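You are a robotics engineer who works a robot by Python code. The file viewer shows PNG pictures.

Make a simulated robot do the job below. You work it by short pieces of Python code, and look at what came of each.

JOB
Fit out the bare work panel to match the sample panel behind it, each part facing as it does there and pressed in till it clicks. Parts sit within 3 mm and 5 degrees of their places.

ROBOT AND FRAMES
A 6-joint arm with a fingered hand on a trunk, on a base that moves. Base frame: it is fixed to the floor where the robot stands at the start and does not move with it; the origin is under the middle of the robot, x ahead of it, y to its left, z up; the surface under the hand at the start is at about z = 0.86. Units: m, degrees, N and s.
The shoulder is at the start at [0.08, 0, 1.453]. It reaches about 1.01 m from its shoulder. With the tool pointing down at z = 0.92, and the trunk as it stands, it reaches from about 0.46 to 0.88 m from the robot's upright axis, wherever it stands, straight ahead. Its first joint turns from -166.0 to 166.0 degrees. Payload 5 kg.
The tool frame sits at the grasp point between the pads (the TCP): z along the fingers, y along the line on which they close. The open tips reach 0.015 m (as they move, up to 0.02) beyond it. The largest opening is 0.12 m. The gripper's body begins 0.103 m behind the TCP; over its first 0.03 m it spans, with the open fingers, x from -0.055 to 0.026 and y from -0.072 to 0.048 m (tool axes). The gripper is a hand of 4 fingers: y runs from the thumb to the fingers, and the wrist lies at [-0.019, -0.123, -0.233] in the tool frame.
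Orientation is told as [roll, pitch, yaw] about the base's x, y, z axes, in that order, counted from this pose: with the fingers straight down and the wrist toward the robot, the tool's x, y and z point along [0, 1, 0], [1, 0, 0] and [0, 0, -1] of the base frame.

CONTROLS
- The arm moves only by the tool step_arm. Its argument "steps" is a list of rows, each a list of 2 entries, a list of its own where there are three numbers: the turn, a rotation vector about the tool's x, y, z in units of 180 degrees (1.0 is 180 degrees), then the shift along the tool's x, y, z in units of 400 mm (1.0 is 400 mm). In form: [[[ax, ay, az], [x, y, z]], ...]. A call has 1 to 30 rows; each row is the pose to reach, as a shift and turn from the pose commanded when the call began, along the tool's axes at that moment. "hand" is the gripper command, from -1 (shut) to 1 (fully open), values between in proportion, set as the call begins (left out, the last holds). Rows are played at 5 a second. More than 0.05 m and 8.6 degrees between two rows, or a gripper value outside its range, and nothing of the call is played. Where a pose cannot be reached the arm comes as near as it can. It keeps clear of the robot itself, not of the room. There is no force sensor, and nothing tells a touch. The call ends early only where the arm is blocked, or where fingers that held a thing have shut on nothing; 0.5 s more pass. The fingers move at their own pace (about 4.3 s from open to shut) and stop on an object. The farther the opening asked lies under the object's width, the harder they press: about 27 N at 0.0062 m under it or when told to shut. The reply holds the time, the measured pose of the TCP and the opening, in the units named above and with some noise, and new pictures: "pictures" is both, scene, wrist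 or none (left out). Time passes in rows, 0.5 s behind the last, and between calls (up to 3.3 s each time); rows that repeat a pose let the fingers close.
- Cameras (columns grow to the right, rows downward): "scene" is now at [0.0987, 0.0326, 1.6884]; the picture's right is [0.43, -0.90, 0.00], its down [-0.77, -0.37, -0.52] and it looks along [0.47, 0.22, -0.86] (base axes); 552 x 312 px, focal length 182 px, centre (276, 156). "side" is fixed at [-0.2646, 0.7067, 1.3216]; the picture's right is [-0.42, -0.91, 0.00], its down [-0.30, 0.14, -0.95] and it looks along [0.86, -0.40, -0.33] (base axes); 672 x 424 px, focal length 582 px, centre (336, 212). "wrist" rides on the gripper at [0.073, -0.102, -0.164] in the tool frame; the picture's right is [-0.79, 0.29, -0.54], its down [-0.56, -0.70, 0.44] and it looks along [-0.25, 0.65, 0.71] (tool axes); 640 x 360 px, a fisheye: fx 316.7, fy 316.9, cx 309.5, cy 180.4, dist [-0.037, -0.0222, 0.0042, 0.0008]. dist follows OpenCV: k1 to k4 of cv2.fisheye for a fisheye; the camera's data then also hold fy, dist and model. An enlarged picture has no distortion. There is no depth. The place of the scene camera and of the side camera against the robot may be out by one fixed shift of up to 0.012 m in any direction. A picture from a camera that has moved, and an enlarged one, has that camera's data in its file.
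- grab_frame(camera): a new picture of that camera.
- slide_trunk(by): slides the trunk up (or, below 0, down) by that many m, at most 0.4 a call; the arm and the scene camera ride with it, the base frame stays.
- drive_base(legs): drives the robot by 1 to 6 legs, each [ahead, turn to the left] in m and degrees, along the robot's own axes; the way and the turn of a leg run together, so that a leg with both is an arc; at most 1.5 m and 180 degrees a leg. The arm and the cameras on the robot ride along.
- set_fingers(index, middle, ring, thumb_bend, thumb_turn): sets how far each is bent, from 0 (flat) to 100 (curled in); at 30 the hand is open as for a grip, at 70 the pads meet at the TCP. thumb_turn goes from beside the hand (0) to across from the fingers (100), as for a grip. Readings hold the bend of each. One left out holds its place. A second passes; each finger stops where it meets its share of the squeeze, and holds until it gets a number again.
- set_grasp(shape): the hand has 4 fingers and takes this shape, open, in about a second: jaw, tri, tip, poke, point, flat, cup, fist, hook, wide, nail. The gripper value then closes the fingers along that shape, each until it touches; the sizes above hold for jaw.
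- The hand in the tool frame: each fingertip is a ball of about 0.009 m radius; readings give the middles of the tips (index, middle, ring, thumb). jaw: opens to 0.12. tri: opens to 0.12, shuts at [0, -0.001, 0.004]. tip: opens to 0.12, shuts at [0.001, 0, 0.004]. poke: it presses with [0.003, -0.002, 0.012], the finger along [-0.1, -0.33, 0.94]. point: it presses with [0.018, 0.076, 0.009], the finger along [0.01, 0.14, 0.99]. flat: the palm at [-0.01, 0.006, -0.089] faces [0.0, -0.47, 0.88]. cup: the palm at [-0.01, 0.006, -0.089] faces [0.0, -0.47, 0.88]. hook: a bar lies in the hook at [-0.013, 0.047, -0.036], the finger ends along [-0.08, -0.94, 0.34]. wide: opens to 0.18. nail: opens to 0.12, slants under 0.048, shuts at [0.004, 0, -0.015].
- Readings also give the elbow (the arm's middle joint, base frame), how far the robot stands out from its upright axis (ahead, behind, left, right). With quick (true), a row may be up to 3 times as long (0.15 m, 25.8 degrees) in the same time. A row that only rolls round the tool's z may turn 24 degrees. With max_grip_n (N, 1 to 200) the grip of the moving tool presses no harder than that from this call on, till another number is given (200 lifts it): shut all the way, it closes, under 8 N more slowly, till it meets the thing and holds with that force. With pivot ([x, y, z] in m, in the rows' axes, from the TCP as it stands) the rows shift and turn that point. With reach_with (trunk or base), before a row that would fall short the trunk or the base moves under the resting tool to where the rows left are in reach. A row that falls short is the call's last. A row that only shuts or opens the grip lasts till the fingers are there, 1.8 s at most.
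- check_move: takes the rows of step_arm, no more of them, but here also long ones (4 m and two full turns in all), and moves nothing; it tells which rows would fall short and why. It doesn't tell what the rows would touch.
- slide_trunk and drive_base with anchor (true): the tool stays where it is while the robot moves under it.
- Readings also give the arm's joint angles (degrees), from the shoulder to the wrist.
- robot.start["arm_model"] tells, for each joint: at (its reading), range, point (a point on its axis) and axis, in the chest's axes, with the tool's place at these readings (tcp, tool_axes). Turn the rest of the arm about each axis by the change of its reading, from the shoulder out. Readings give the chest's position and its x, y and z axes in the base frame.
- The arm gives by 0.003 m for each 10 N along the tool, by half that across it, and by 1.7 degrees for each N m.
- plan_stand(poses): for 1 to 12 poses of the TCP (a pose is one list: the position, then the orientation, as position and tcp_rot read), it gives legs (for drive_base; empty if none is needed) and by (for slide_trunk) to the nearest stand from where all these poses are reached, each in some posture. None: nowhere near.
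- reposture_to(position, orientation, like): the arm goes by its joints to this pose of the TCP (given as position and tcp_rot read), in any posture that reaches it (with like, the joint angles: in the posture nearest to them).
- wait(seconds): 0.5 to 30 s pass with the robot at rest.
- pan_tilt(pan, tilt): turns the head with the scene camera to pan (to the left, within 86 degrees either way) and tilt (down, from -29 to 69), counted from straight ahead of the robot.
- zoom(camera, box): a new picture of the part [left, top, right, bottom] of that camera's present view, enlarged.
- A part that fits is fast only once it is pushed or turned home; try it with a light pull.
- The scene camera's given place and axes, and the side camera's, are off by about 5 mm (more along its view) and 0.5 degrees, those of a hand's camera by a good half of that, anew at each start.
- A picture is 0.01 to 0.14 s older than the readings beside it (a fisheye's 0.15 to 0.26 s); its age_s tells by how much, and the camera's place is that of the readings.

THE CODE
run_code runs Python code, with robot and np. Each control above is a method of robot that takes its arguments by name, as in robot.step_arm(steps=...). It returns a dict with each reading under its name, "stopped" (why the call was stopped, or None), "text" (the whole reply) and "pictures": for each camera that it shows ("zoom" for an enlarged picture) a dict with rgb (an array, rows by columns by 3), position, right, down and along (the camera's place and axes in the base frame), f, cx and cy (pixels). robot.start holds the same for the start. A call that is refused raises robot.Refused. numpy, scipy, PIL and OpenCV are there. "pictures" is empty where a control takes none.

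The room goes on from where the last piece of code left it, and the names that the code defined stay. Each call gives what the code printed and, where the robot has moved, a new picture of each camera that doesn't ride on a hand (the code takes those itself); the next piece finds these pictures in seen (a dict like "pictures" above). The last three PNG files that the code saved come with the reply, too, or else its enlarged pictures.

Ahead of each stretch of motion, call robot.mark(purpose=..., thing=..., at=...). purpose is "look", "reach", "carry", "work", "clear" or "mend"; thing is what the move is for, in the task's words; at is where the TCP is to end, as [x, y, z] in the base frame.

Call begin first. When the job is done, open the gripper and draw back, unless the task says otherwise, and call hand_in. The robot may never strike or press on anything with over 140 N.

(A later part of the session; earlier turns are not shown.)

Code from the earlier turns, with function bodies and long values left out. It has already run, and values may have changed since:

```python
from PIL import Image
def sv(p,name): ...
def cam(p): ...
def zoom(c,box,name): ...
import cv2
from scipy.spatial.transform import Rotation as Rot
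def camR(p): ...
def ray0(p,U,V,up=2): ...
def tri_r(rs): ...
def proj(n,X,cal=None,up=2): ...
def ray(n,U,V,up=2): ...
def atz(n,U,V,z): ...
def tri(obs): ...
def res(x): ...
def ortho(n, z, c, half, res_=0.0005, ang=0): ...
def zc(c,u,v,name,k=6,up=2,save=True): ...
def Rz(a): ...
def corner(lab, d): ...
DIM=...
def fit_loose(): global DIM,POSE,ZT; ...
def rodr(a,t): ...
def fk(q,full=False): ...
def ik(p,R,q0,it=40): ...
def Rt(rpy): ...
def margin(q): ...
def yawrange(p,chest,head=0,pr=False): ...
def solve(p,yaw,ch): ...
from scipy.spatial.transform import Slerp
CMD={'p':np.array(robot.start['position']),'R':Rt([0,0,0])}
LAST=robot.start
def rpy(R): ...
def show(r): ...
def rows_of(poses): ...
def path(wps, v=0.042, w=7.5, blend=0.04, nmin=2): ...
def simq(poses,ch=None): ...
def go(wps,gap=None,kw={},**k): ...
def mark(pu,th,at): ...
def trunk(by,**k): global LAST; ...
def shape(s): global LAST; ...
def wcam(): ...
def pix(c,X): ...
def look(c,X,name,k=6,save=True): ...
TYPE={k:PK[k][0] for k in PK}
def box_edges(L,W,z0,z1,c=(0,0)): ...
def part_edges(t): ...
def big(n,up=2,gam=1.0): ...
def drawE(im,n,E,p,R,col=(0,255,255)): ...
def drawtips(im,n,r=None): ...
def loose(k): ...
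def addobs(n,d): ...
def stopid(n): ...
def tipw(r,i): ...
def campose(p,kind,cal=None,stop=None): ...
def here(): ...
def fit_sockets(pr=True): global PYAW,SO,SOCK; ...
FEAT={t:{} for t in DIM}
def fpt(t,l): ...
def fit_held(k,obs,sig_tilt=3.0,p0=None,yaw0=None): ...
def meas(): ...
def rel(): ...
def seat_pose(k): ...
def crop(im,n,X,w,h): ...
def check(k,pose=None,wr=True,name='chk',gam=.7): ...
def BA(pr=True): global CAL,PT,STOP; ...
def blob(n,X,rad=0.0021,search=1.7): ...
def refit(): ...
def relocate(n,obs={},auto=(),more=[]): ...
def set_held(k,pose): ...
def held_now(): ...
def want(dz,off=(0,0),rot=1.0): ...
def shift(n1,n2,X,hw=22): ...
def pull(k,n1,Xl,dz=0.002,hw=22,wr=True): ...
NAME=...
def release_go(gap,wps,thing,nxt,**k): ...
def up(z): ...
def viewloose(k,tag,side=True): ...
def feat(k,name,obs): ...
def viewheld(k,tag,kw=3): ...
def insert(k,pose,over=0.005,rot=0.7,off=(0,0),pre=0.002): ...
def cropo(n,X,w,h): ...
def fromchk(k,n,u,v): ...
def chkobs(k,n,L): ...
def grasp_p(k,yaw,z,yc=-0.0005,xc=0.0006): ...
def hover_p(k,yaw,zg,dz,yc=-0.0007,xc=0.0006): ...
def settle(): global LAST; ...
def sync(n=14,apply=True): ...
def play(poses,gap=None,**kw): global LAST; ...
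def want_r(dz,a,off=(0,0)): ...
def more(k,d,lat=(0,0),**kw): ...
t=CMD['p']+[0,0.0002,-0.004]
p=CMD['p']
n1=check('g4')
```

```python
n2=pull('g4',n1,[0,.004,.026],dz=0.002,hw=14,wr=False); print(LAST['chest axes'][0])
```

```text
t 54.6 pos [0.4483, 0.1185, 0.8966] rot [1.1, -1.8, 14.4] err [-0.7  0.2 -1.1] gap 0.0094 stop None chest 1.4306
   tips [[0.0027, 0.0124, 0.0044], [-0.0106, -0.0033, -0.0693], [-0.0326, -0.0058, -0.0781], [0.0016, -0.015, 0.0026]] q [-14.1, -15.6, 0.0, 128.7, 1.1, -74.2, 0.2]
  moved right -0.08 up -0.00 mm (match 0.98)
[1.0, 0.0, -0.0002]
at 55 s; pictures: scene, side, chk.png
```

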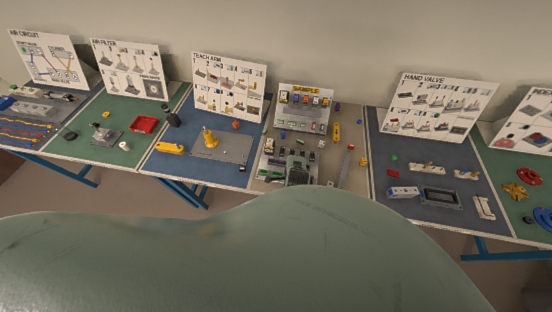

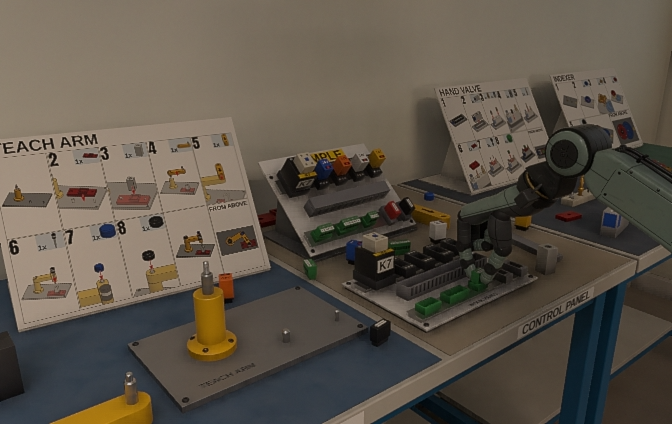

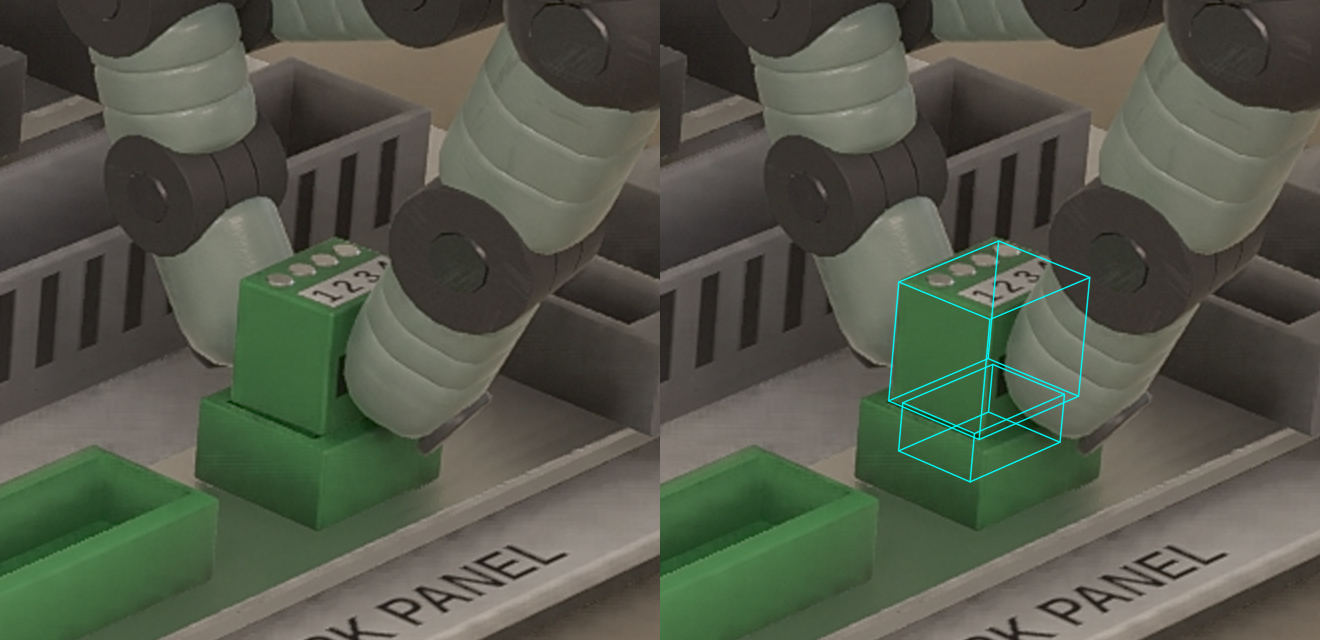

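```python
def plugfeat(t,N):
    W=22.1+(N-4)*5.08; DIM[t]=np.array([15.75,W,25.8,12.4,W-2.1,7.5])/1000
    F={'d%d'%(i+1):np.array([3.75,((N-1)/2-i)*5.08,26.2])/1000 for i in range(N)}; h=W/2-1.2
    F.update({k:np.array(v)/1000 for k,v in{'lFL':[-6.85,h,26.1],'lFR':[-6.85,-h,26.1],'lBL':[-.8,h,26.1],'lBR':[-.8,-h,26.1]}.items()}); FEAT[t]=F
plugfeat('g6',6); plugfeat('g8',8)
p6=fit_held('g6',[('p2','d1',1174,182),('p2','d6',1223,247),('p2','lFL',1104,184),('p2','lBL',1141,181),('p2','lBR',1197,256),('p2','lFR',1158,261),('r2','d1',653,527),('r2','d6',590,589),('r2','lFL',628,501),('r2','lBL',644,510),('r2','lBR',569,582),('r2','lFR',553,572)],sig_tilt=0.3,p0=loose('g6')[0],yaw0=POSE['g6'][2])
p8=fit_held('g8',[('w1','d1',677,29),('w1','d8',875,7),('w1','lFL',691,54),('w1','lFR',912,25),('rb','d1',939,46),('rb','d8',1107,173),('rb','lFL',901,92),('rb','lBL',919,63),('rb','lBR',1107,203),('rb','lFR',1092,232)],sig_tilt=0.3,p0=loose('g8')[0],yaw0=POSE['g8'][2])
for k,p in(('g6',p6),('g8',p8)): POSE[k]=np.r_[p[0][:2],np.degrees(np.arctan2(p[1][1,0],p[1][0,0]))]; print(POSE[k])
print('sample g6',tri([('r2',886,460),('s2',243,530)]))
def bias(p): return np.array([0.0008,-0.0012,-0.0002])*np.clip((np.hypot(p[0],p[1])-0.45)/0.25,-0.3,1.3)
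def grasp_p(k,yaw,z,yc=-0.0005,xc=0.001): return np.r_[POSE[k][:2],z]-bias(POSE[k])-Rt([0,0,yaw])@[xc,yc,0]
def hover_p(k,yaw,zg,dz,yc=-0.0007,xc=0.001): return np.r_[SOCK[k][:2],SOCK[k][2]+zg-ZT+dz]-bias(SOCK[k])-Rt([0,0,yaw])@[xc,yc,0]
y6=POSE['g6'][2]+90; g=grasp_p('g6',y6,0.8755)
release_go(0.046,[up(0.99),([.60,.33,.99],y6),(np.r_[g[:2],.96],y6),(np.r_[g[:2],.91],y6)],'g4','g6',blend=0.04)
viewloose('g6','I')
```

```text
g6 foot vs socket (back,left,up) mm [-0.23  0.01  0.03] rot [0.02 0.15 0.29] sd [0.23 0.27 0.16 0.32 0.45 0.36]
   res [ 0  0 -1 -1  0  1  1 -1  0  1  1  1 -1  0  0 -2 -1 -1  0  2  2  1 -1 -2]
g8 foot vs socket (back,left,up) mm [-0.45  0.09 -0.1 ] rot [ 0.1   0.16 -0.24] sd [0.28 0.2  0.22 0.33 0.45 0.37]
   res [ 1  0 -1 -3  0  0  1  1  2  1  0 -1  0 -1 -1 -1 -1  0 -1  1]
[  0.6406   0.3467 -95.6527]
[ 0.6627  0.1459 -5.7183]
sample g6 (array([0.6952, 0.299 , 0.9121]), [np.float64(0.0007633354310775484), np.float64(0.0007633354310775937)])
t 56.2 pos [0.4487, 0.1182, 0.8973] rot [1.2, -1.8, 14.4] err [-0.3 -0.1 -0.4] gap 0.0453 stop None chest 1.4308
   tips [[-0.0009, 0.0319, 0.005], [-0.0114, -0.0043, -0.0564], [-0.033, -0.0081, -0.0657], [0.0001, -0.0323, 0.0044]] q [-14.1, -15.5, 0.0, 128.8, 1.2, -74.5, 0.1]
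t 59.3 pos [0.6404, 0.347, 0.9116] rot [-0.1, -0.1, -5.5] err [ 0.3 -0.   1.6] gap 0.0455 stop None chest 1.4308
   tips [[-0.0009, 0.0319, 0.005], [-0.0114, -0.0043, -0.0564], [-0.033, -0.0081, -0.0657], [0.0001, -0.0323, 0.0044]] q [-37.9, 26.3, 0.0, 80.4, -25.0, -79.0, 42.0]
at 59 s; pictures: scene, side, v.png
```

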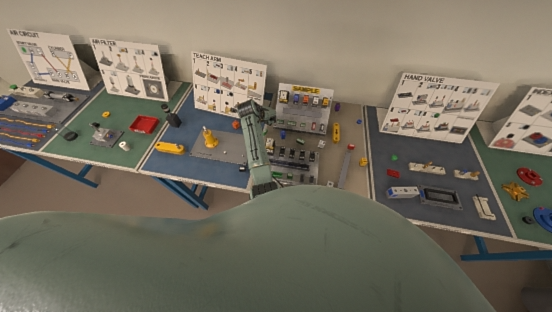

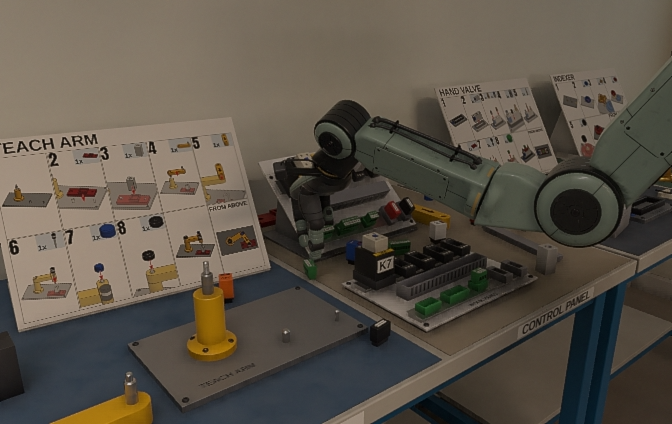

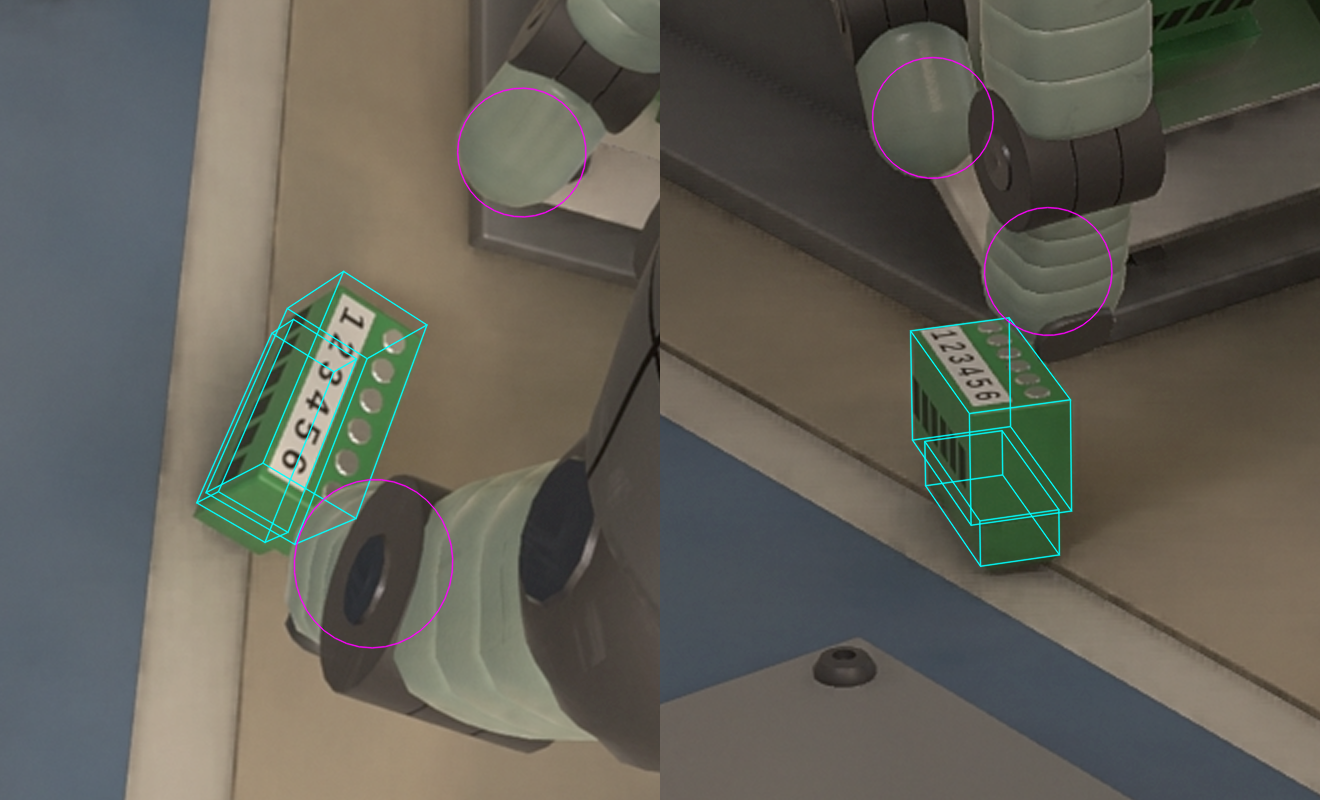

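```python
_path=path
def path(wps,soft=False,**k):
    ps=_path(wps,**k)
    if soft:
        (a,A),(b,B)=ps[-2],ps[-1]; ps.insert(-1,(a+(b-a)*0.85,Slerp([0,1],Rot.from_matrix([A,B]))(0.85).as_matrix()))
    return ps
g=grasp_p('g6',y6,0.8750,xc=0.0004); mark('reach',NAME['g6'],g)
go([(g,y6)],v=0.018); play(here(),gap=0)
viewloose('g6','I2')
if 0.02<LAST['finger_gap']<0.035:
    h=hover_p('g6',PYAW+90,0.8755,0.007); mark('carry',NAME['g6'],h)
    go([up(0.94),([.52,.365,.945],45),([.425,.29,.935],90),(h+[0,0,.012],PYAW+90),(h,PYAW+90)],blend=0.035,soft=True)
    settle(); viewheld('g6','J')
```

```text
t 60.3 pos [0.6407, 0.3483, 0.876] rot [-0.1, -0.1, -5.5] err [0.6 0.7 0.8] gap 0.0455 stop None chest 1.4308
   tips [[-0.0009, 0.0319, 0.005], [-0.0114, -0.0043, -0.0564], [-0.033, -0.0081, -0.0657], [0.0001, -0.0323, 0.0044]] q [-38.0, 25.7, 0.0, 75.4, -25.6, -74.1, 44.5]
t 61.8 pos [0.6405, 0.3482, 0.8758] rot [-0.1, -0.1, -5.5] err [0.4 0.6 0.6] gap 0.0281 stop None chest 1.4308
   tips [[0.0022, 0.024, 0.0048], [-0.011, -0.0036, -0.0615], [-0.0326, -0.0076, -0.0714], [0.0001, -0.0207, 0.0032]] q [-38.1, 25.7, 0.0, 75.5, -25.6, -74.0, 44.5]
t 66.0 pos [0.4182, 0.2385, 0.9119] rot [0.0, 0.1, 104.5] err [-0.1 -0.2  0.2] gap 0.0265 stop None chest 1.4308
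   tips [[0.0022, 0.024, 0.0048], [-0.0112, -0.0029, -0.0689], [-0.0323, -0.0043, -0.078], [0.0026, -0.0211, 0.0031]] q [-17.9, 6.5, 0.0, 109.6, 39.3, -108.5, -71.2]
t 66.5 pos [0.4183, 0.2386, 0.912] rot [0.0, 0.2, 104.4] err [ 0.  -0.1  0.3] gap 0.0265 stop None chest 1.4308
   tips [[0.0022, 0.024, 0.0048], [-0.0112, -0.0029, -0.0689], [-0.0323, -0.0043, -0.078], [0.0026, -0.0211, 0.0031]] q [-17.9, 6.5, 0.0, 109.6, 39.2, -108.5, -71.1]
at 66 s; pictures: scene, side, v.png, Jw.png, Js.png
```

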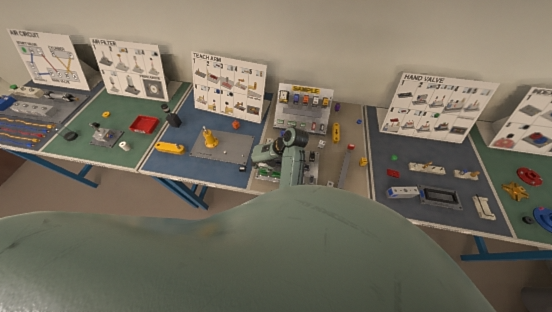

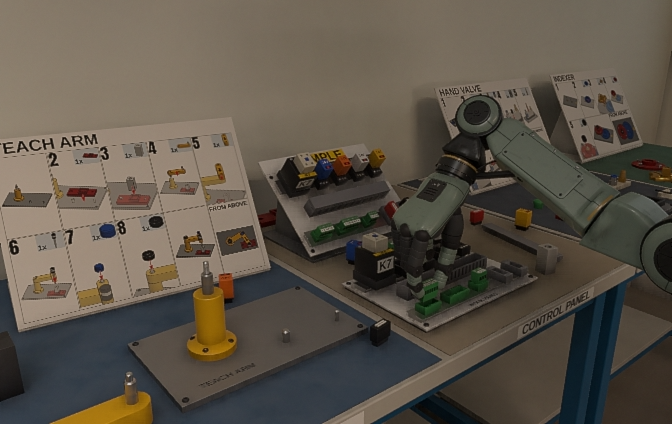

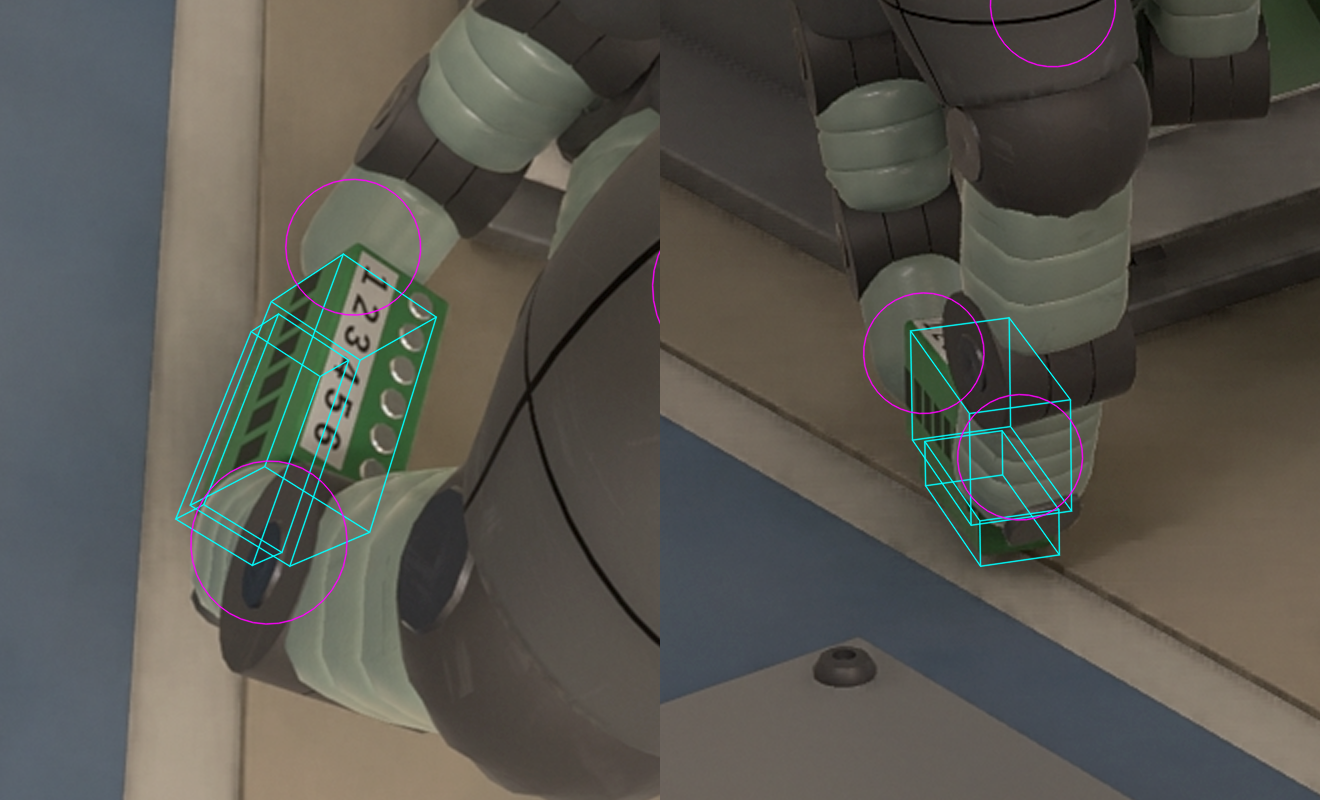

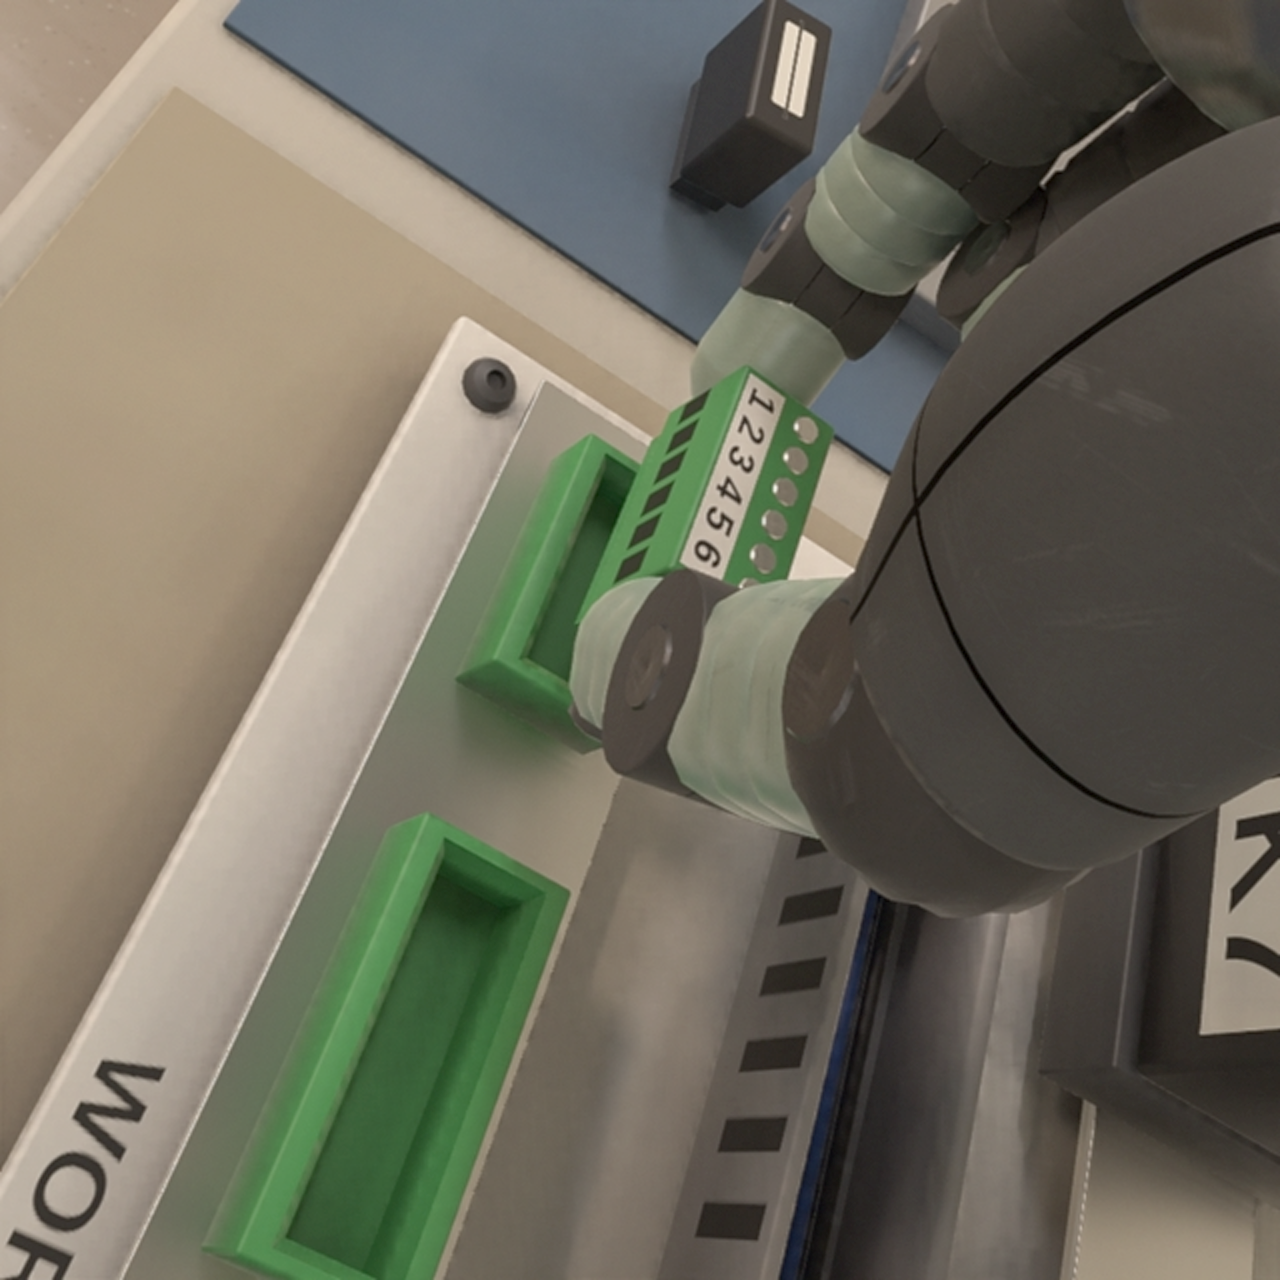

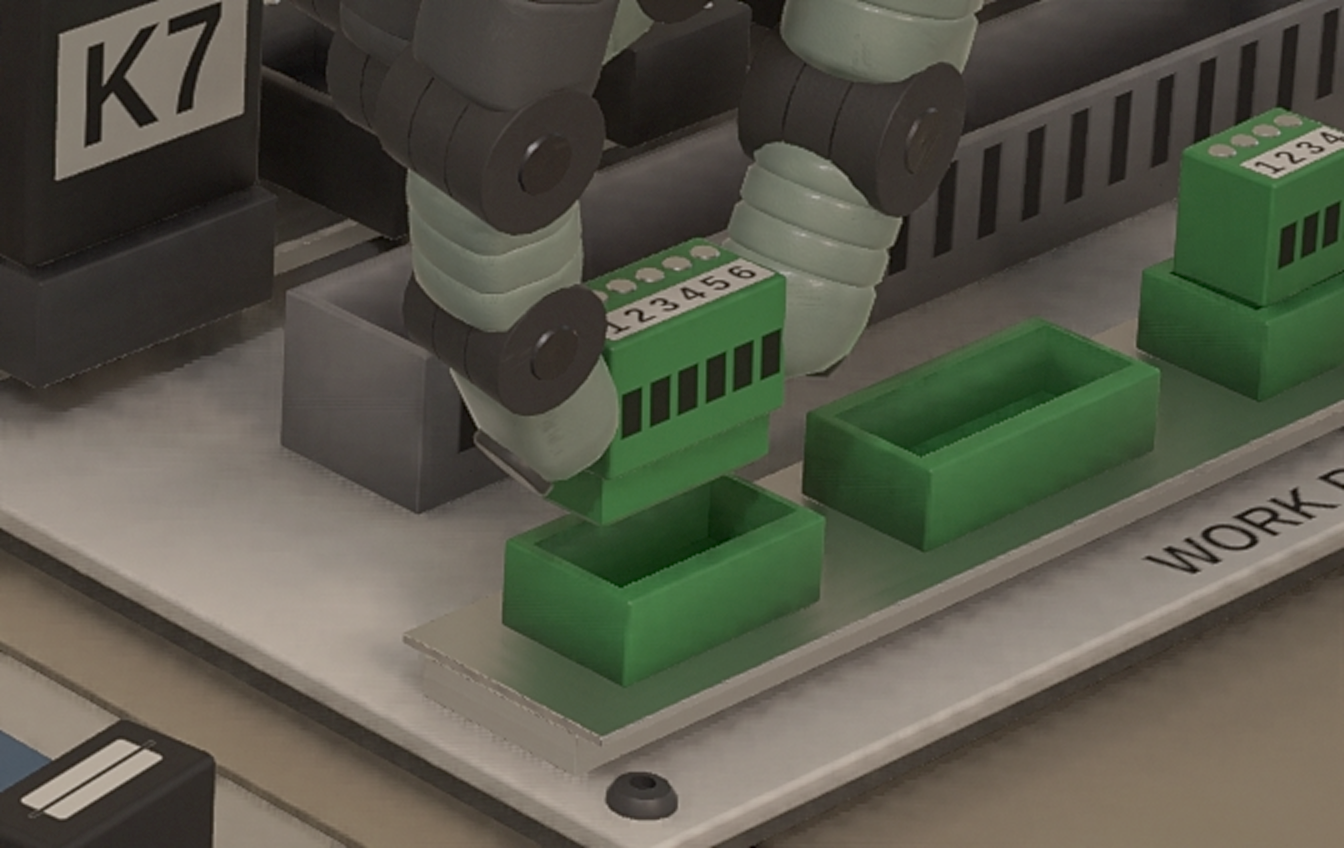

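```python
def track(n1,n2,u,v,pred,hw=16,m=24,thr=0.75):
    a=big(n1).astype('f4'); b=big(n2).astype('f4'); ui,vi=int(round(u)),int(round(v)); u2,v2=int(round(u+pred[0])),int(round(v+pred[1]))
    H,W=a.shape[:2]
    if min(ui,vi)<hw or min(u2,v2)<hw+m or max(ui,u2)+hw+m>=W or max(vi,v2)+hw+m>=H: return None
    r=cv2.matchTemplate(b[v2-hw-m:v2+hw+m+1,u2-hw-m:u2+hw+m+1],a[vi-hw:vi+hw+1,ui-hw:ui+hw+1],cv2.TM_CCOEFF_NORMED); _,mx,_,l=cv2.minMaxLoc(r)
    if mx<thr or not(0<l[0]<2*m and 0<l[1]<2*m): return None
    f=lambda x,y,z:0.5*(x-z)/(x-2*y+z)
    return u2+l[0]-m+f(*r[l[1],l[0]-1:l[0]+2])+u-ui, v2+l[1]-m+f(*r[l[1]-1:l[1]+2,l[0]])+v-vi
MEM={}
def measure(k,tag,ref,ow,os_,auto=(),sig=6):
    ref=dict(ref)
    for a in auto:
        b=blob(tag+'w',PT[a])
        if b is not None: ref[a]=tuple(b)
    relocate(tag+'w',ref)
    ob=[(tag+'w',l,*uv) for l,uv in (ow.items() if isinstance(ow,dict) else ow)]+[(tag+'s',l,*uv) for l,uv in (os_.items() if isinstance(os_,dict) else os_)]
    pose=fit_held(k,ob,sig_tilt=sig); set_held(k,pose); MEM.update(k=k,tag=tag,ref=ref,ob=ob,pose=pose,sig=sig); return pose
def remeasure(tag,ms=12):
    k=MEM['k']; t0=MEM['tag']; X=SOCK[k]+[0,0,.015]
    look('wrist',X,tag+'w',k=3,save=False); look('side',X,tag+'s',save=False)
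    ref={}
    for a,(u,v) in MEM['ref'].items():
        q=track(t0+'w',tag+'w',u,v,proj(tag+'w',PT[a])[0]-proj(t0+'w',PT[a])[0],hw=26 if a[0]!='_' else 18)
        if q: ref[a]=q
    relocate(tag+'w',ref); p0,R0_=MEM['pose']; p1,R1=held_now(); ob=[]
    for n,l,u,v in MEM['ob']:
        if '-' in l: continue
        n2=tag+n[-1]; f=fpt(TYPE[k],l); q=track(n,n2,u,v,proj(n2,p1+R1@f)[0]-proj(n,p0+R0_@f)[0],hw=14 if l in FEAT[TYPE[k]] else 9,m=ms if n[-1]=='s' else 16,thr=0.85)
        if q: ob.append((n2,l,*q))
    print([o[0][-1]+':'+o[1] for o in ob])
    pose=fit_held(k,ob,sig_tilt=MEM['sig']); set_held(k,pose); check(k,pose); return pose
def approach(k,dz=0.001,rot=1.0,a=None,off=(0,0)):
    w=want(dz,off,rot) if a is None else want_r(dz,a,off); R=Rt(w[1]); p0=CMD['p']; sl=Slerp([0,1],Rot.from_matrix([CMD['R'],R])); d=w[0]-p0
    mark('carry',NAME[k],w[0]); print('to',w)
    play([(p0+d*[f,f,fz],sl(f).as_matrix()) for f,fz in((0.5,0.3),(0.9,0.75),(1,1))]); settle()
measure('g6','J',{'FL':(496,380),'_g6FL':(592,433),'_g6FR':(495,657),'_g8FL':(429,812),'_g8BL':(571,890),'_g8FR':(240,1257)},
 {'d1':(806,430),'d2':(796,461),'d3':(785,492),'d4':(774,524),'d5':(763,557),'lFL':(752,372),'lBL':(786,394)},
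 {'d3':(622,286),'d4':(649,275),'d5':(677,263),'d6':(704,252),'lBR':(742,257),'lFR':(774,273),'bFL':(608,479),'bFR':(783,405),'fFL':(601,527),'fFR':(768,455),'tFR':(787,273),'tBR':(698,237)})
approach('g6'); gp=remeasure('J2')
```

```text
reloc Jw ['FL', '_g6FL', '_g6FR', '_g8FL', '_g8BL', '_g8FR'] [-0.32  0.46 -0.23] [-0.2 -0.  -0.2 -0.4 -0.3  0.4  0.3 -0.4  1.2  2.2 -0.6 -0.8]
g6 foot vs socket (back,left,up) mm [0.93 2.31 8.2 ] rot [-1.27  1.26 -1.41] sd [0.2  0.14 0.08 0.37 0.46 0.36]
   res [ 2 -1  1 -1  2 -1  2  0  2  0 -1  0  0  4 -1  0  0 -1 -1  0  0  0  0  2  2  2  0  1  2  0  3 -1  0  0  1  4  1  0]
to (array([0.4177, 0.2356, 0.9045]), array([ -1.2734,  -1.2555, 105.842 ]))
t 67.4 pos [0.4172, 0.2364, 0.9049] rot [-1.2, -1.4, 105.7] err [-0.5  0.8  0.4] gap 0.0265 stop None chest 1.4308
   tips [[0.0022, 0.024, 0.0048], [-0.0112, -0.0029, -0.0689], [-0.0323, -0.0043, -0.078], [0.0026, -0.0211, 0.0031]] q [-16.8, 5.6, 0.0, 109.1, 40.6, -107.5, -74.2]
t 67.9 pos [0.4171, 0.2361, 0.9049] rot [-1.2, -1.4, 105.6] err [-0.6  0.5  0.4] gap 0.0265 stop None chest 1.4308
   tips [[0.0022, 0.024, 0.0048], [-0.0112, -0.0029, -0.0689], [-0.0323, -0.0043, -0.078], [0.0026, -0.0211, 0.0031]] q [-16.8, 5.6, 0.0, 109.1, 40.6, -107.5, -74.2]
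reloc J2w ['FL', '_g6FL', '_g6FR', '_g8FL', '_g8BL'] [-0.08  0.11 -0.46] [-0.2  0.6  0.3 -1.2 -0.8 -0.1 -0.  -1.5  1.   1.9]
['w:d1', 'w:d2', 'w:d3', 'w:d4', 'w:d5', 'w:lFL', 'w:lBL', 's:d3', 's:d4', 's:d5', 's:d6', 's:lBR', 's:lFR', 's:bFL', 's:fFL', 's:tFR', 's:tBR']
g6 foot vs socket (back,left,up) mm [-0.59  0.29  1.68] rot [ 0.11  0.37 -0.41] sd [0.28 0.18 0.08 0.49 0.63 0.46]
   res [ 1  0  0 -1  1 -1  1 -1  0  0 -1  0 -1  4 -2 -1 -1 -1 -1  0 -1  0 -1  1  1  0  0  0  3 -2  2  3  2  0]
at 68 s; pictures: scene, side, chk.png
```

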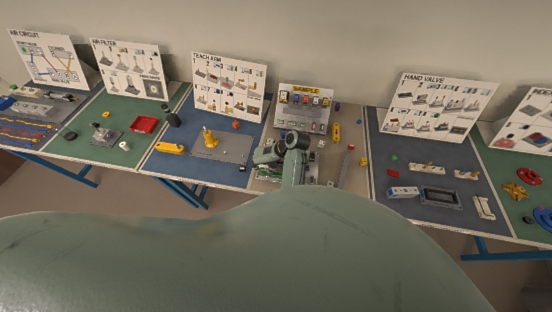

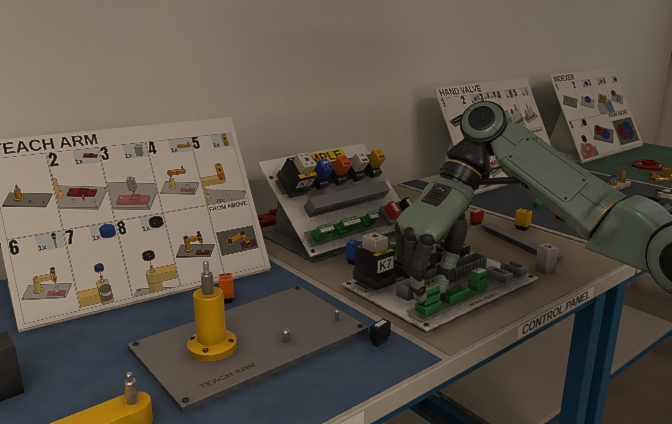

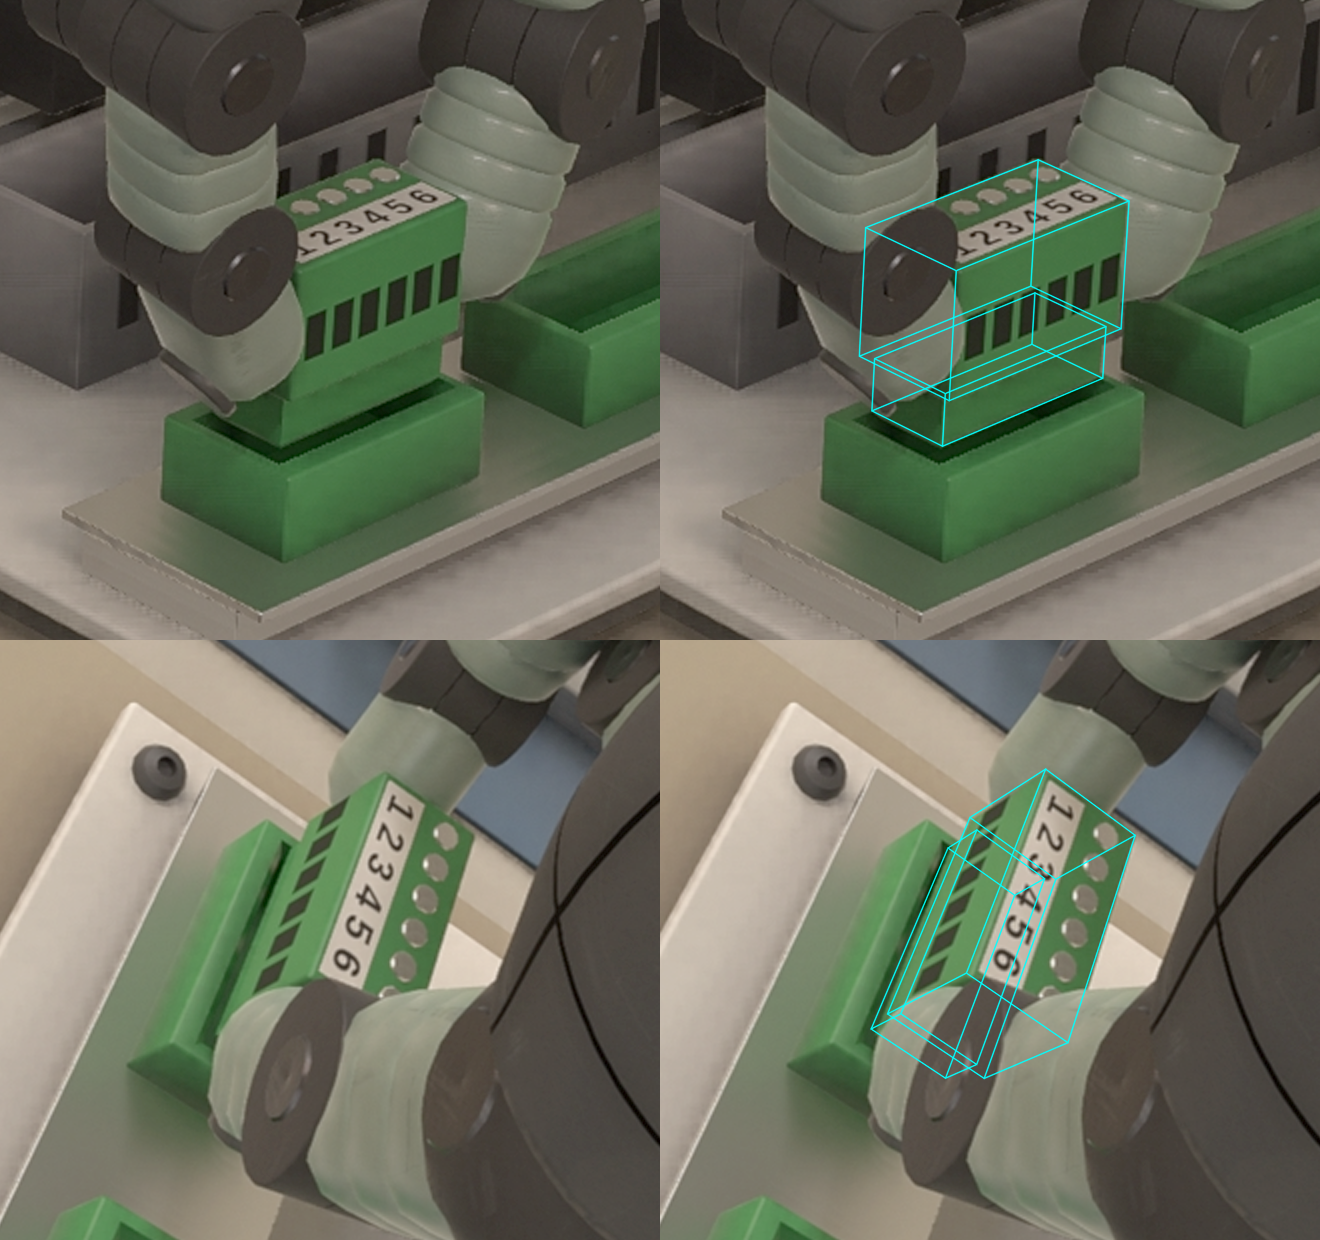

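```python
def press(k,over=0.008,gain=0.8,rot=0.0):
    fh=DIM[TYPE[k]][5]; e=Rz(PYAW).T@(held_now()[0]-SOCK[k]); off=e[:2]*(1-gain)
    a=want(min(e[2]-0.001,0),off,rot); b=want(-fh-over,off,rot); R=Rt(a[1]); n=int(np.ceil((a[0][2]-b[0][2])/0.003))
    mark('work',NAME[k],b[0]); play([(a[0]+(b[0]-a[0])*i/n,R) for i in range(n+1)]); print(LAST['chest axes'][0]); return check(k)
n1=press('g6')
```

```text
t 69.6 pos [0.4173, 0.2358, 0.8954] rot [-1.4, -1.6, 105.8] err [-0.9  0.3  8.1] gap 0.028 stop None chest 1.4311
   tips [[0.0022, 0.024, 0.0048], [-0.0112, -0.0029, -0.0689], [-0.0323, -0.0043, -0.078], [0.0016, -0.0197, 0.0024]] q [-16.7, 5.3, 0.0, 107.6, 40.3, -106.1, -75.5]
[1.0, 0.0, 0.0013]
at 70 s; pictures: scene, side, chk.png
```

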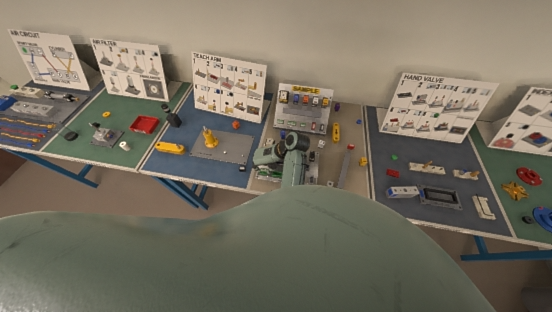

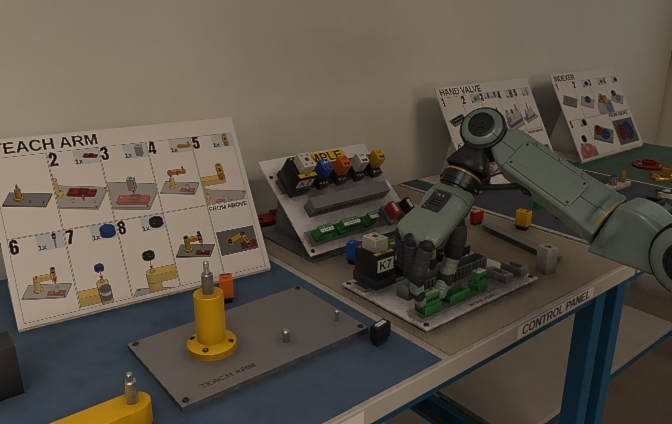

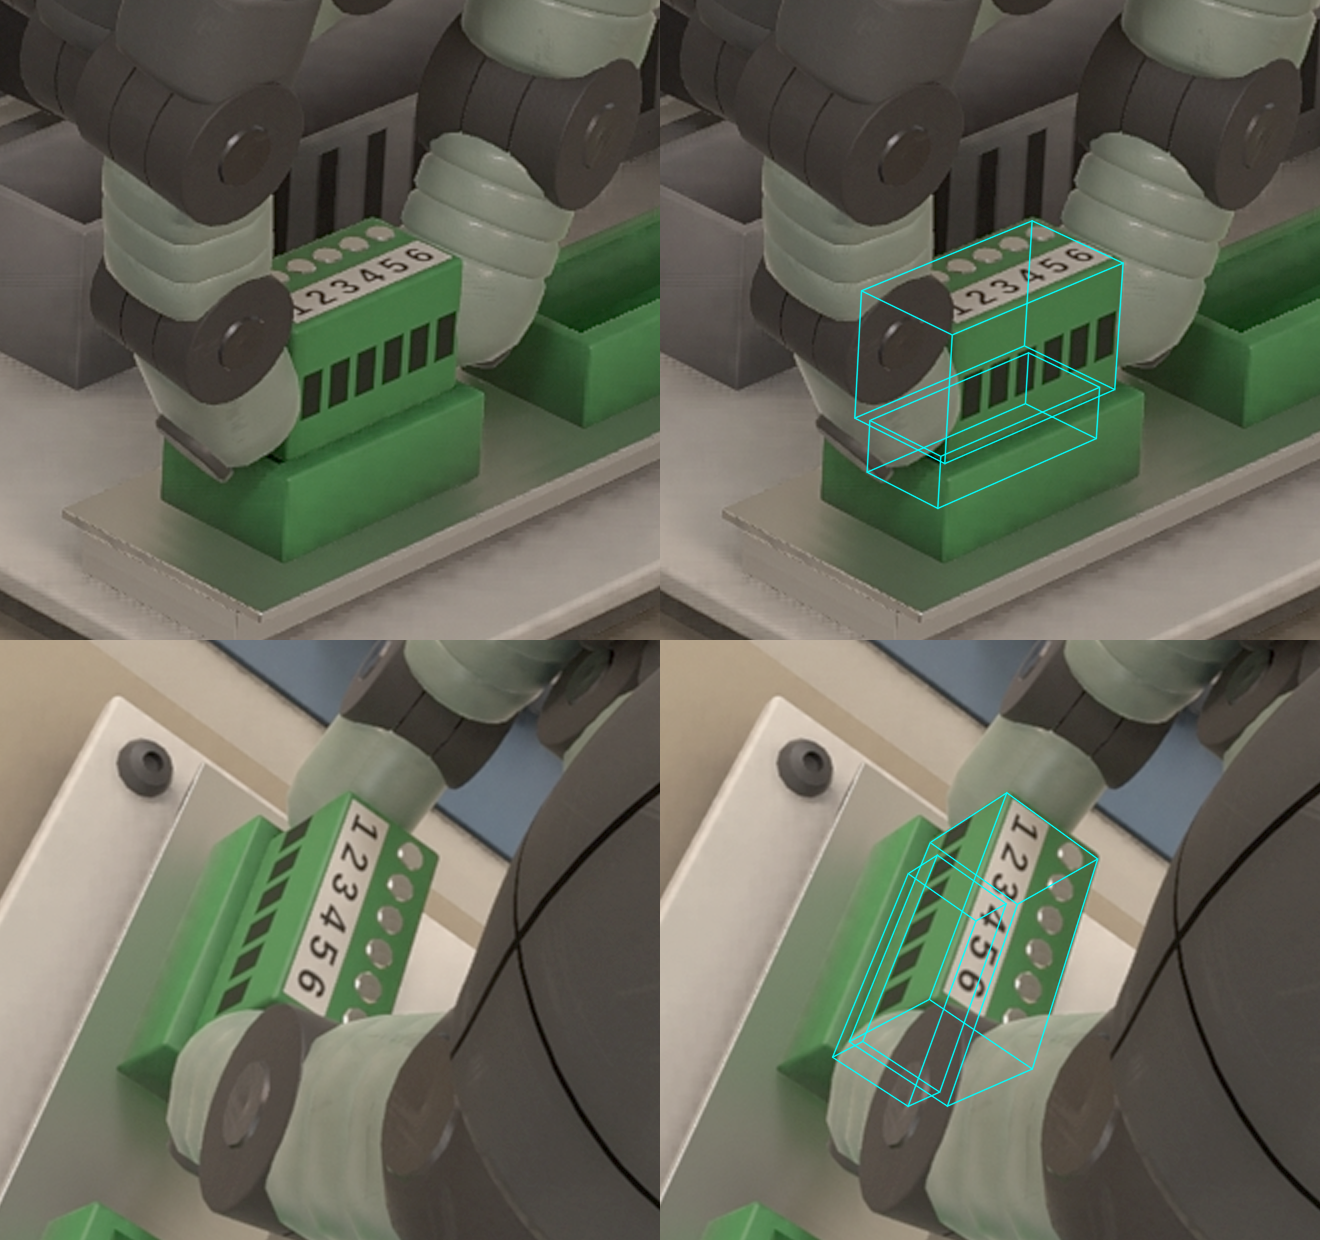

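```python
n2=pull('g6',n1,[-.003,-.003,.026],dz=0.0023,hw=16,wr=False); print(LAST['chest axes'][0])
# black fuse, seen close by the hand camera on the way
for nm,a,b in(('wBR',(606,306),(812,36)),('wBL',(646,326),(785,19)),('wFL',(750,261),(771,103)),('wFR',(709,243),(803,120))): print(nm,tri([('p4',*a),('Jw',*b)]))
look('side',loose('red')[0]+[0,0,.02],'sa',k=12,save=False); Image.fromarray(big('sa',gam=.7)).save('sa.png')
look('wrist',loose('black')[0]+[0,0,.02],'sb',k=6,save=False); Image.fromarray(big('sb',gam=.7)).save('sb.png')
```

```text
t 70.6 pos [0.4169, 0.2363, 0.898] rot [-1.0, -1.4, 105.6] err [-1.3  0.8  0.4] gap 0.0273 stop None chest 1.4305
   tips [[0.0022, 0.024, 0.0048], [-0.0112, -0.0029, -0.0689], [-0.0323, -0.0043, -0.078], [0.002, -0.0207, 0.0026]] q [-16.7, 5.2, 0.0, 108.1, 40.3, -106.6, -75.0]
  moved right -0.07 up -0.00 mm (match 0.98)
[1.0, 0.0001, -0.0003]
wBR (array([0.3864, 0.3492, 0.8844]), [np.float64(0.00015209294828008723), np.float64(0.00015209294828012995)])
wBL (array([0.3805, 0.347 , 0.8843]), [np.float64(0.0001005107494578708), np.float64(0.00010051074945786255)])
wFL (array([0.3891, 0.3281, 0.8842]), [np.float64(3.0962377474796394e-05), np.float64(3.096237747499236e-05)])
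wFR (array([0.3952, 0.3307, 0.8844]), [np.float64(0.00025690357240398316), np.float64(0.00025690357240399096)])
at 71 s; pictures: scene, side, chk.png, sa.png, sb.png
```

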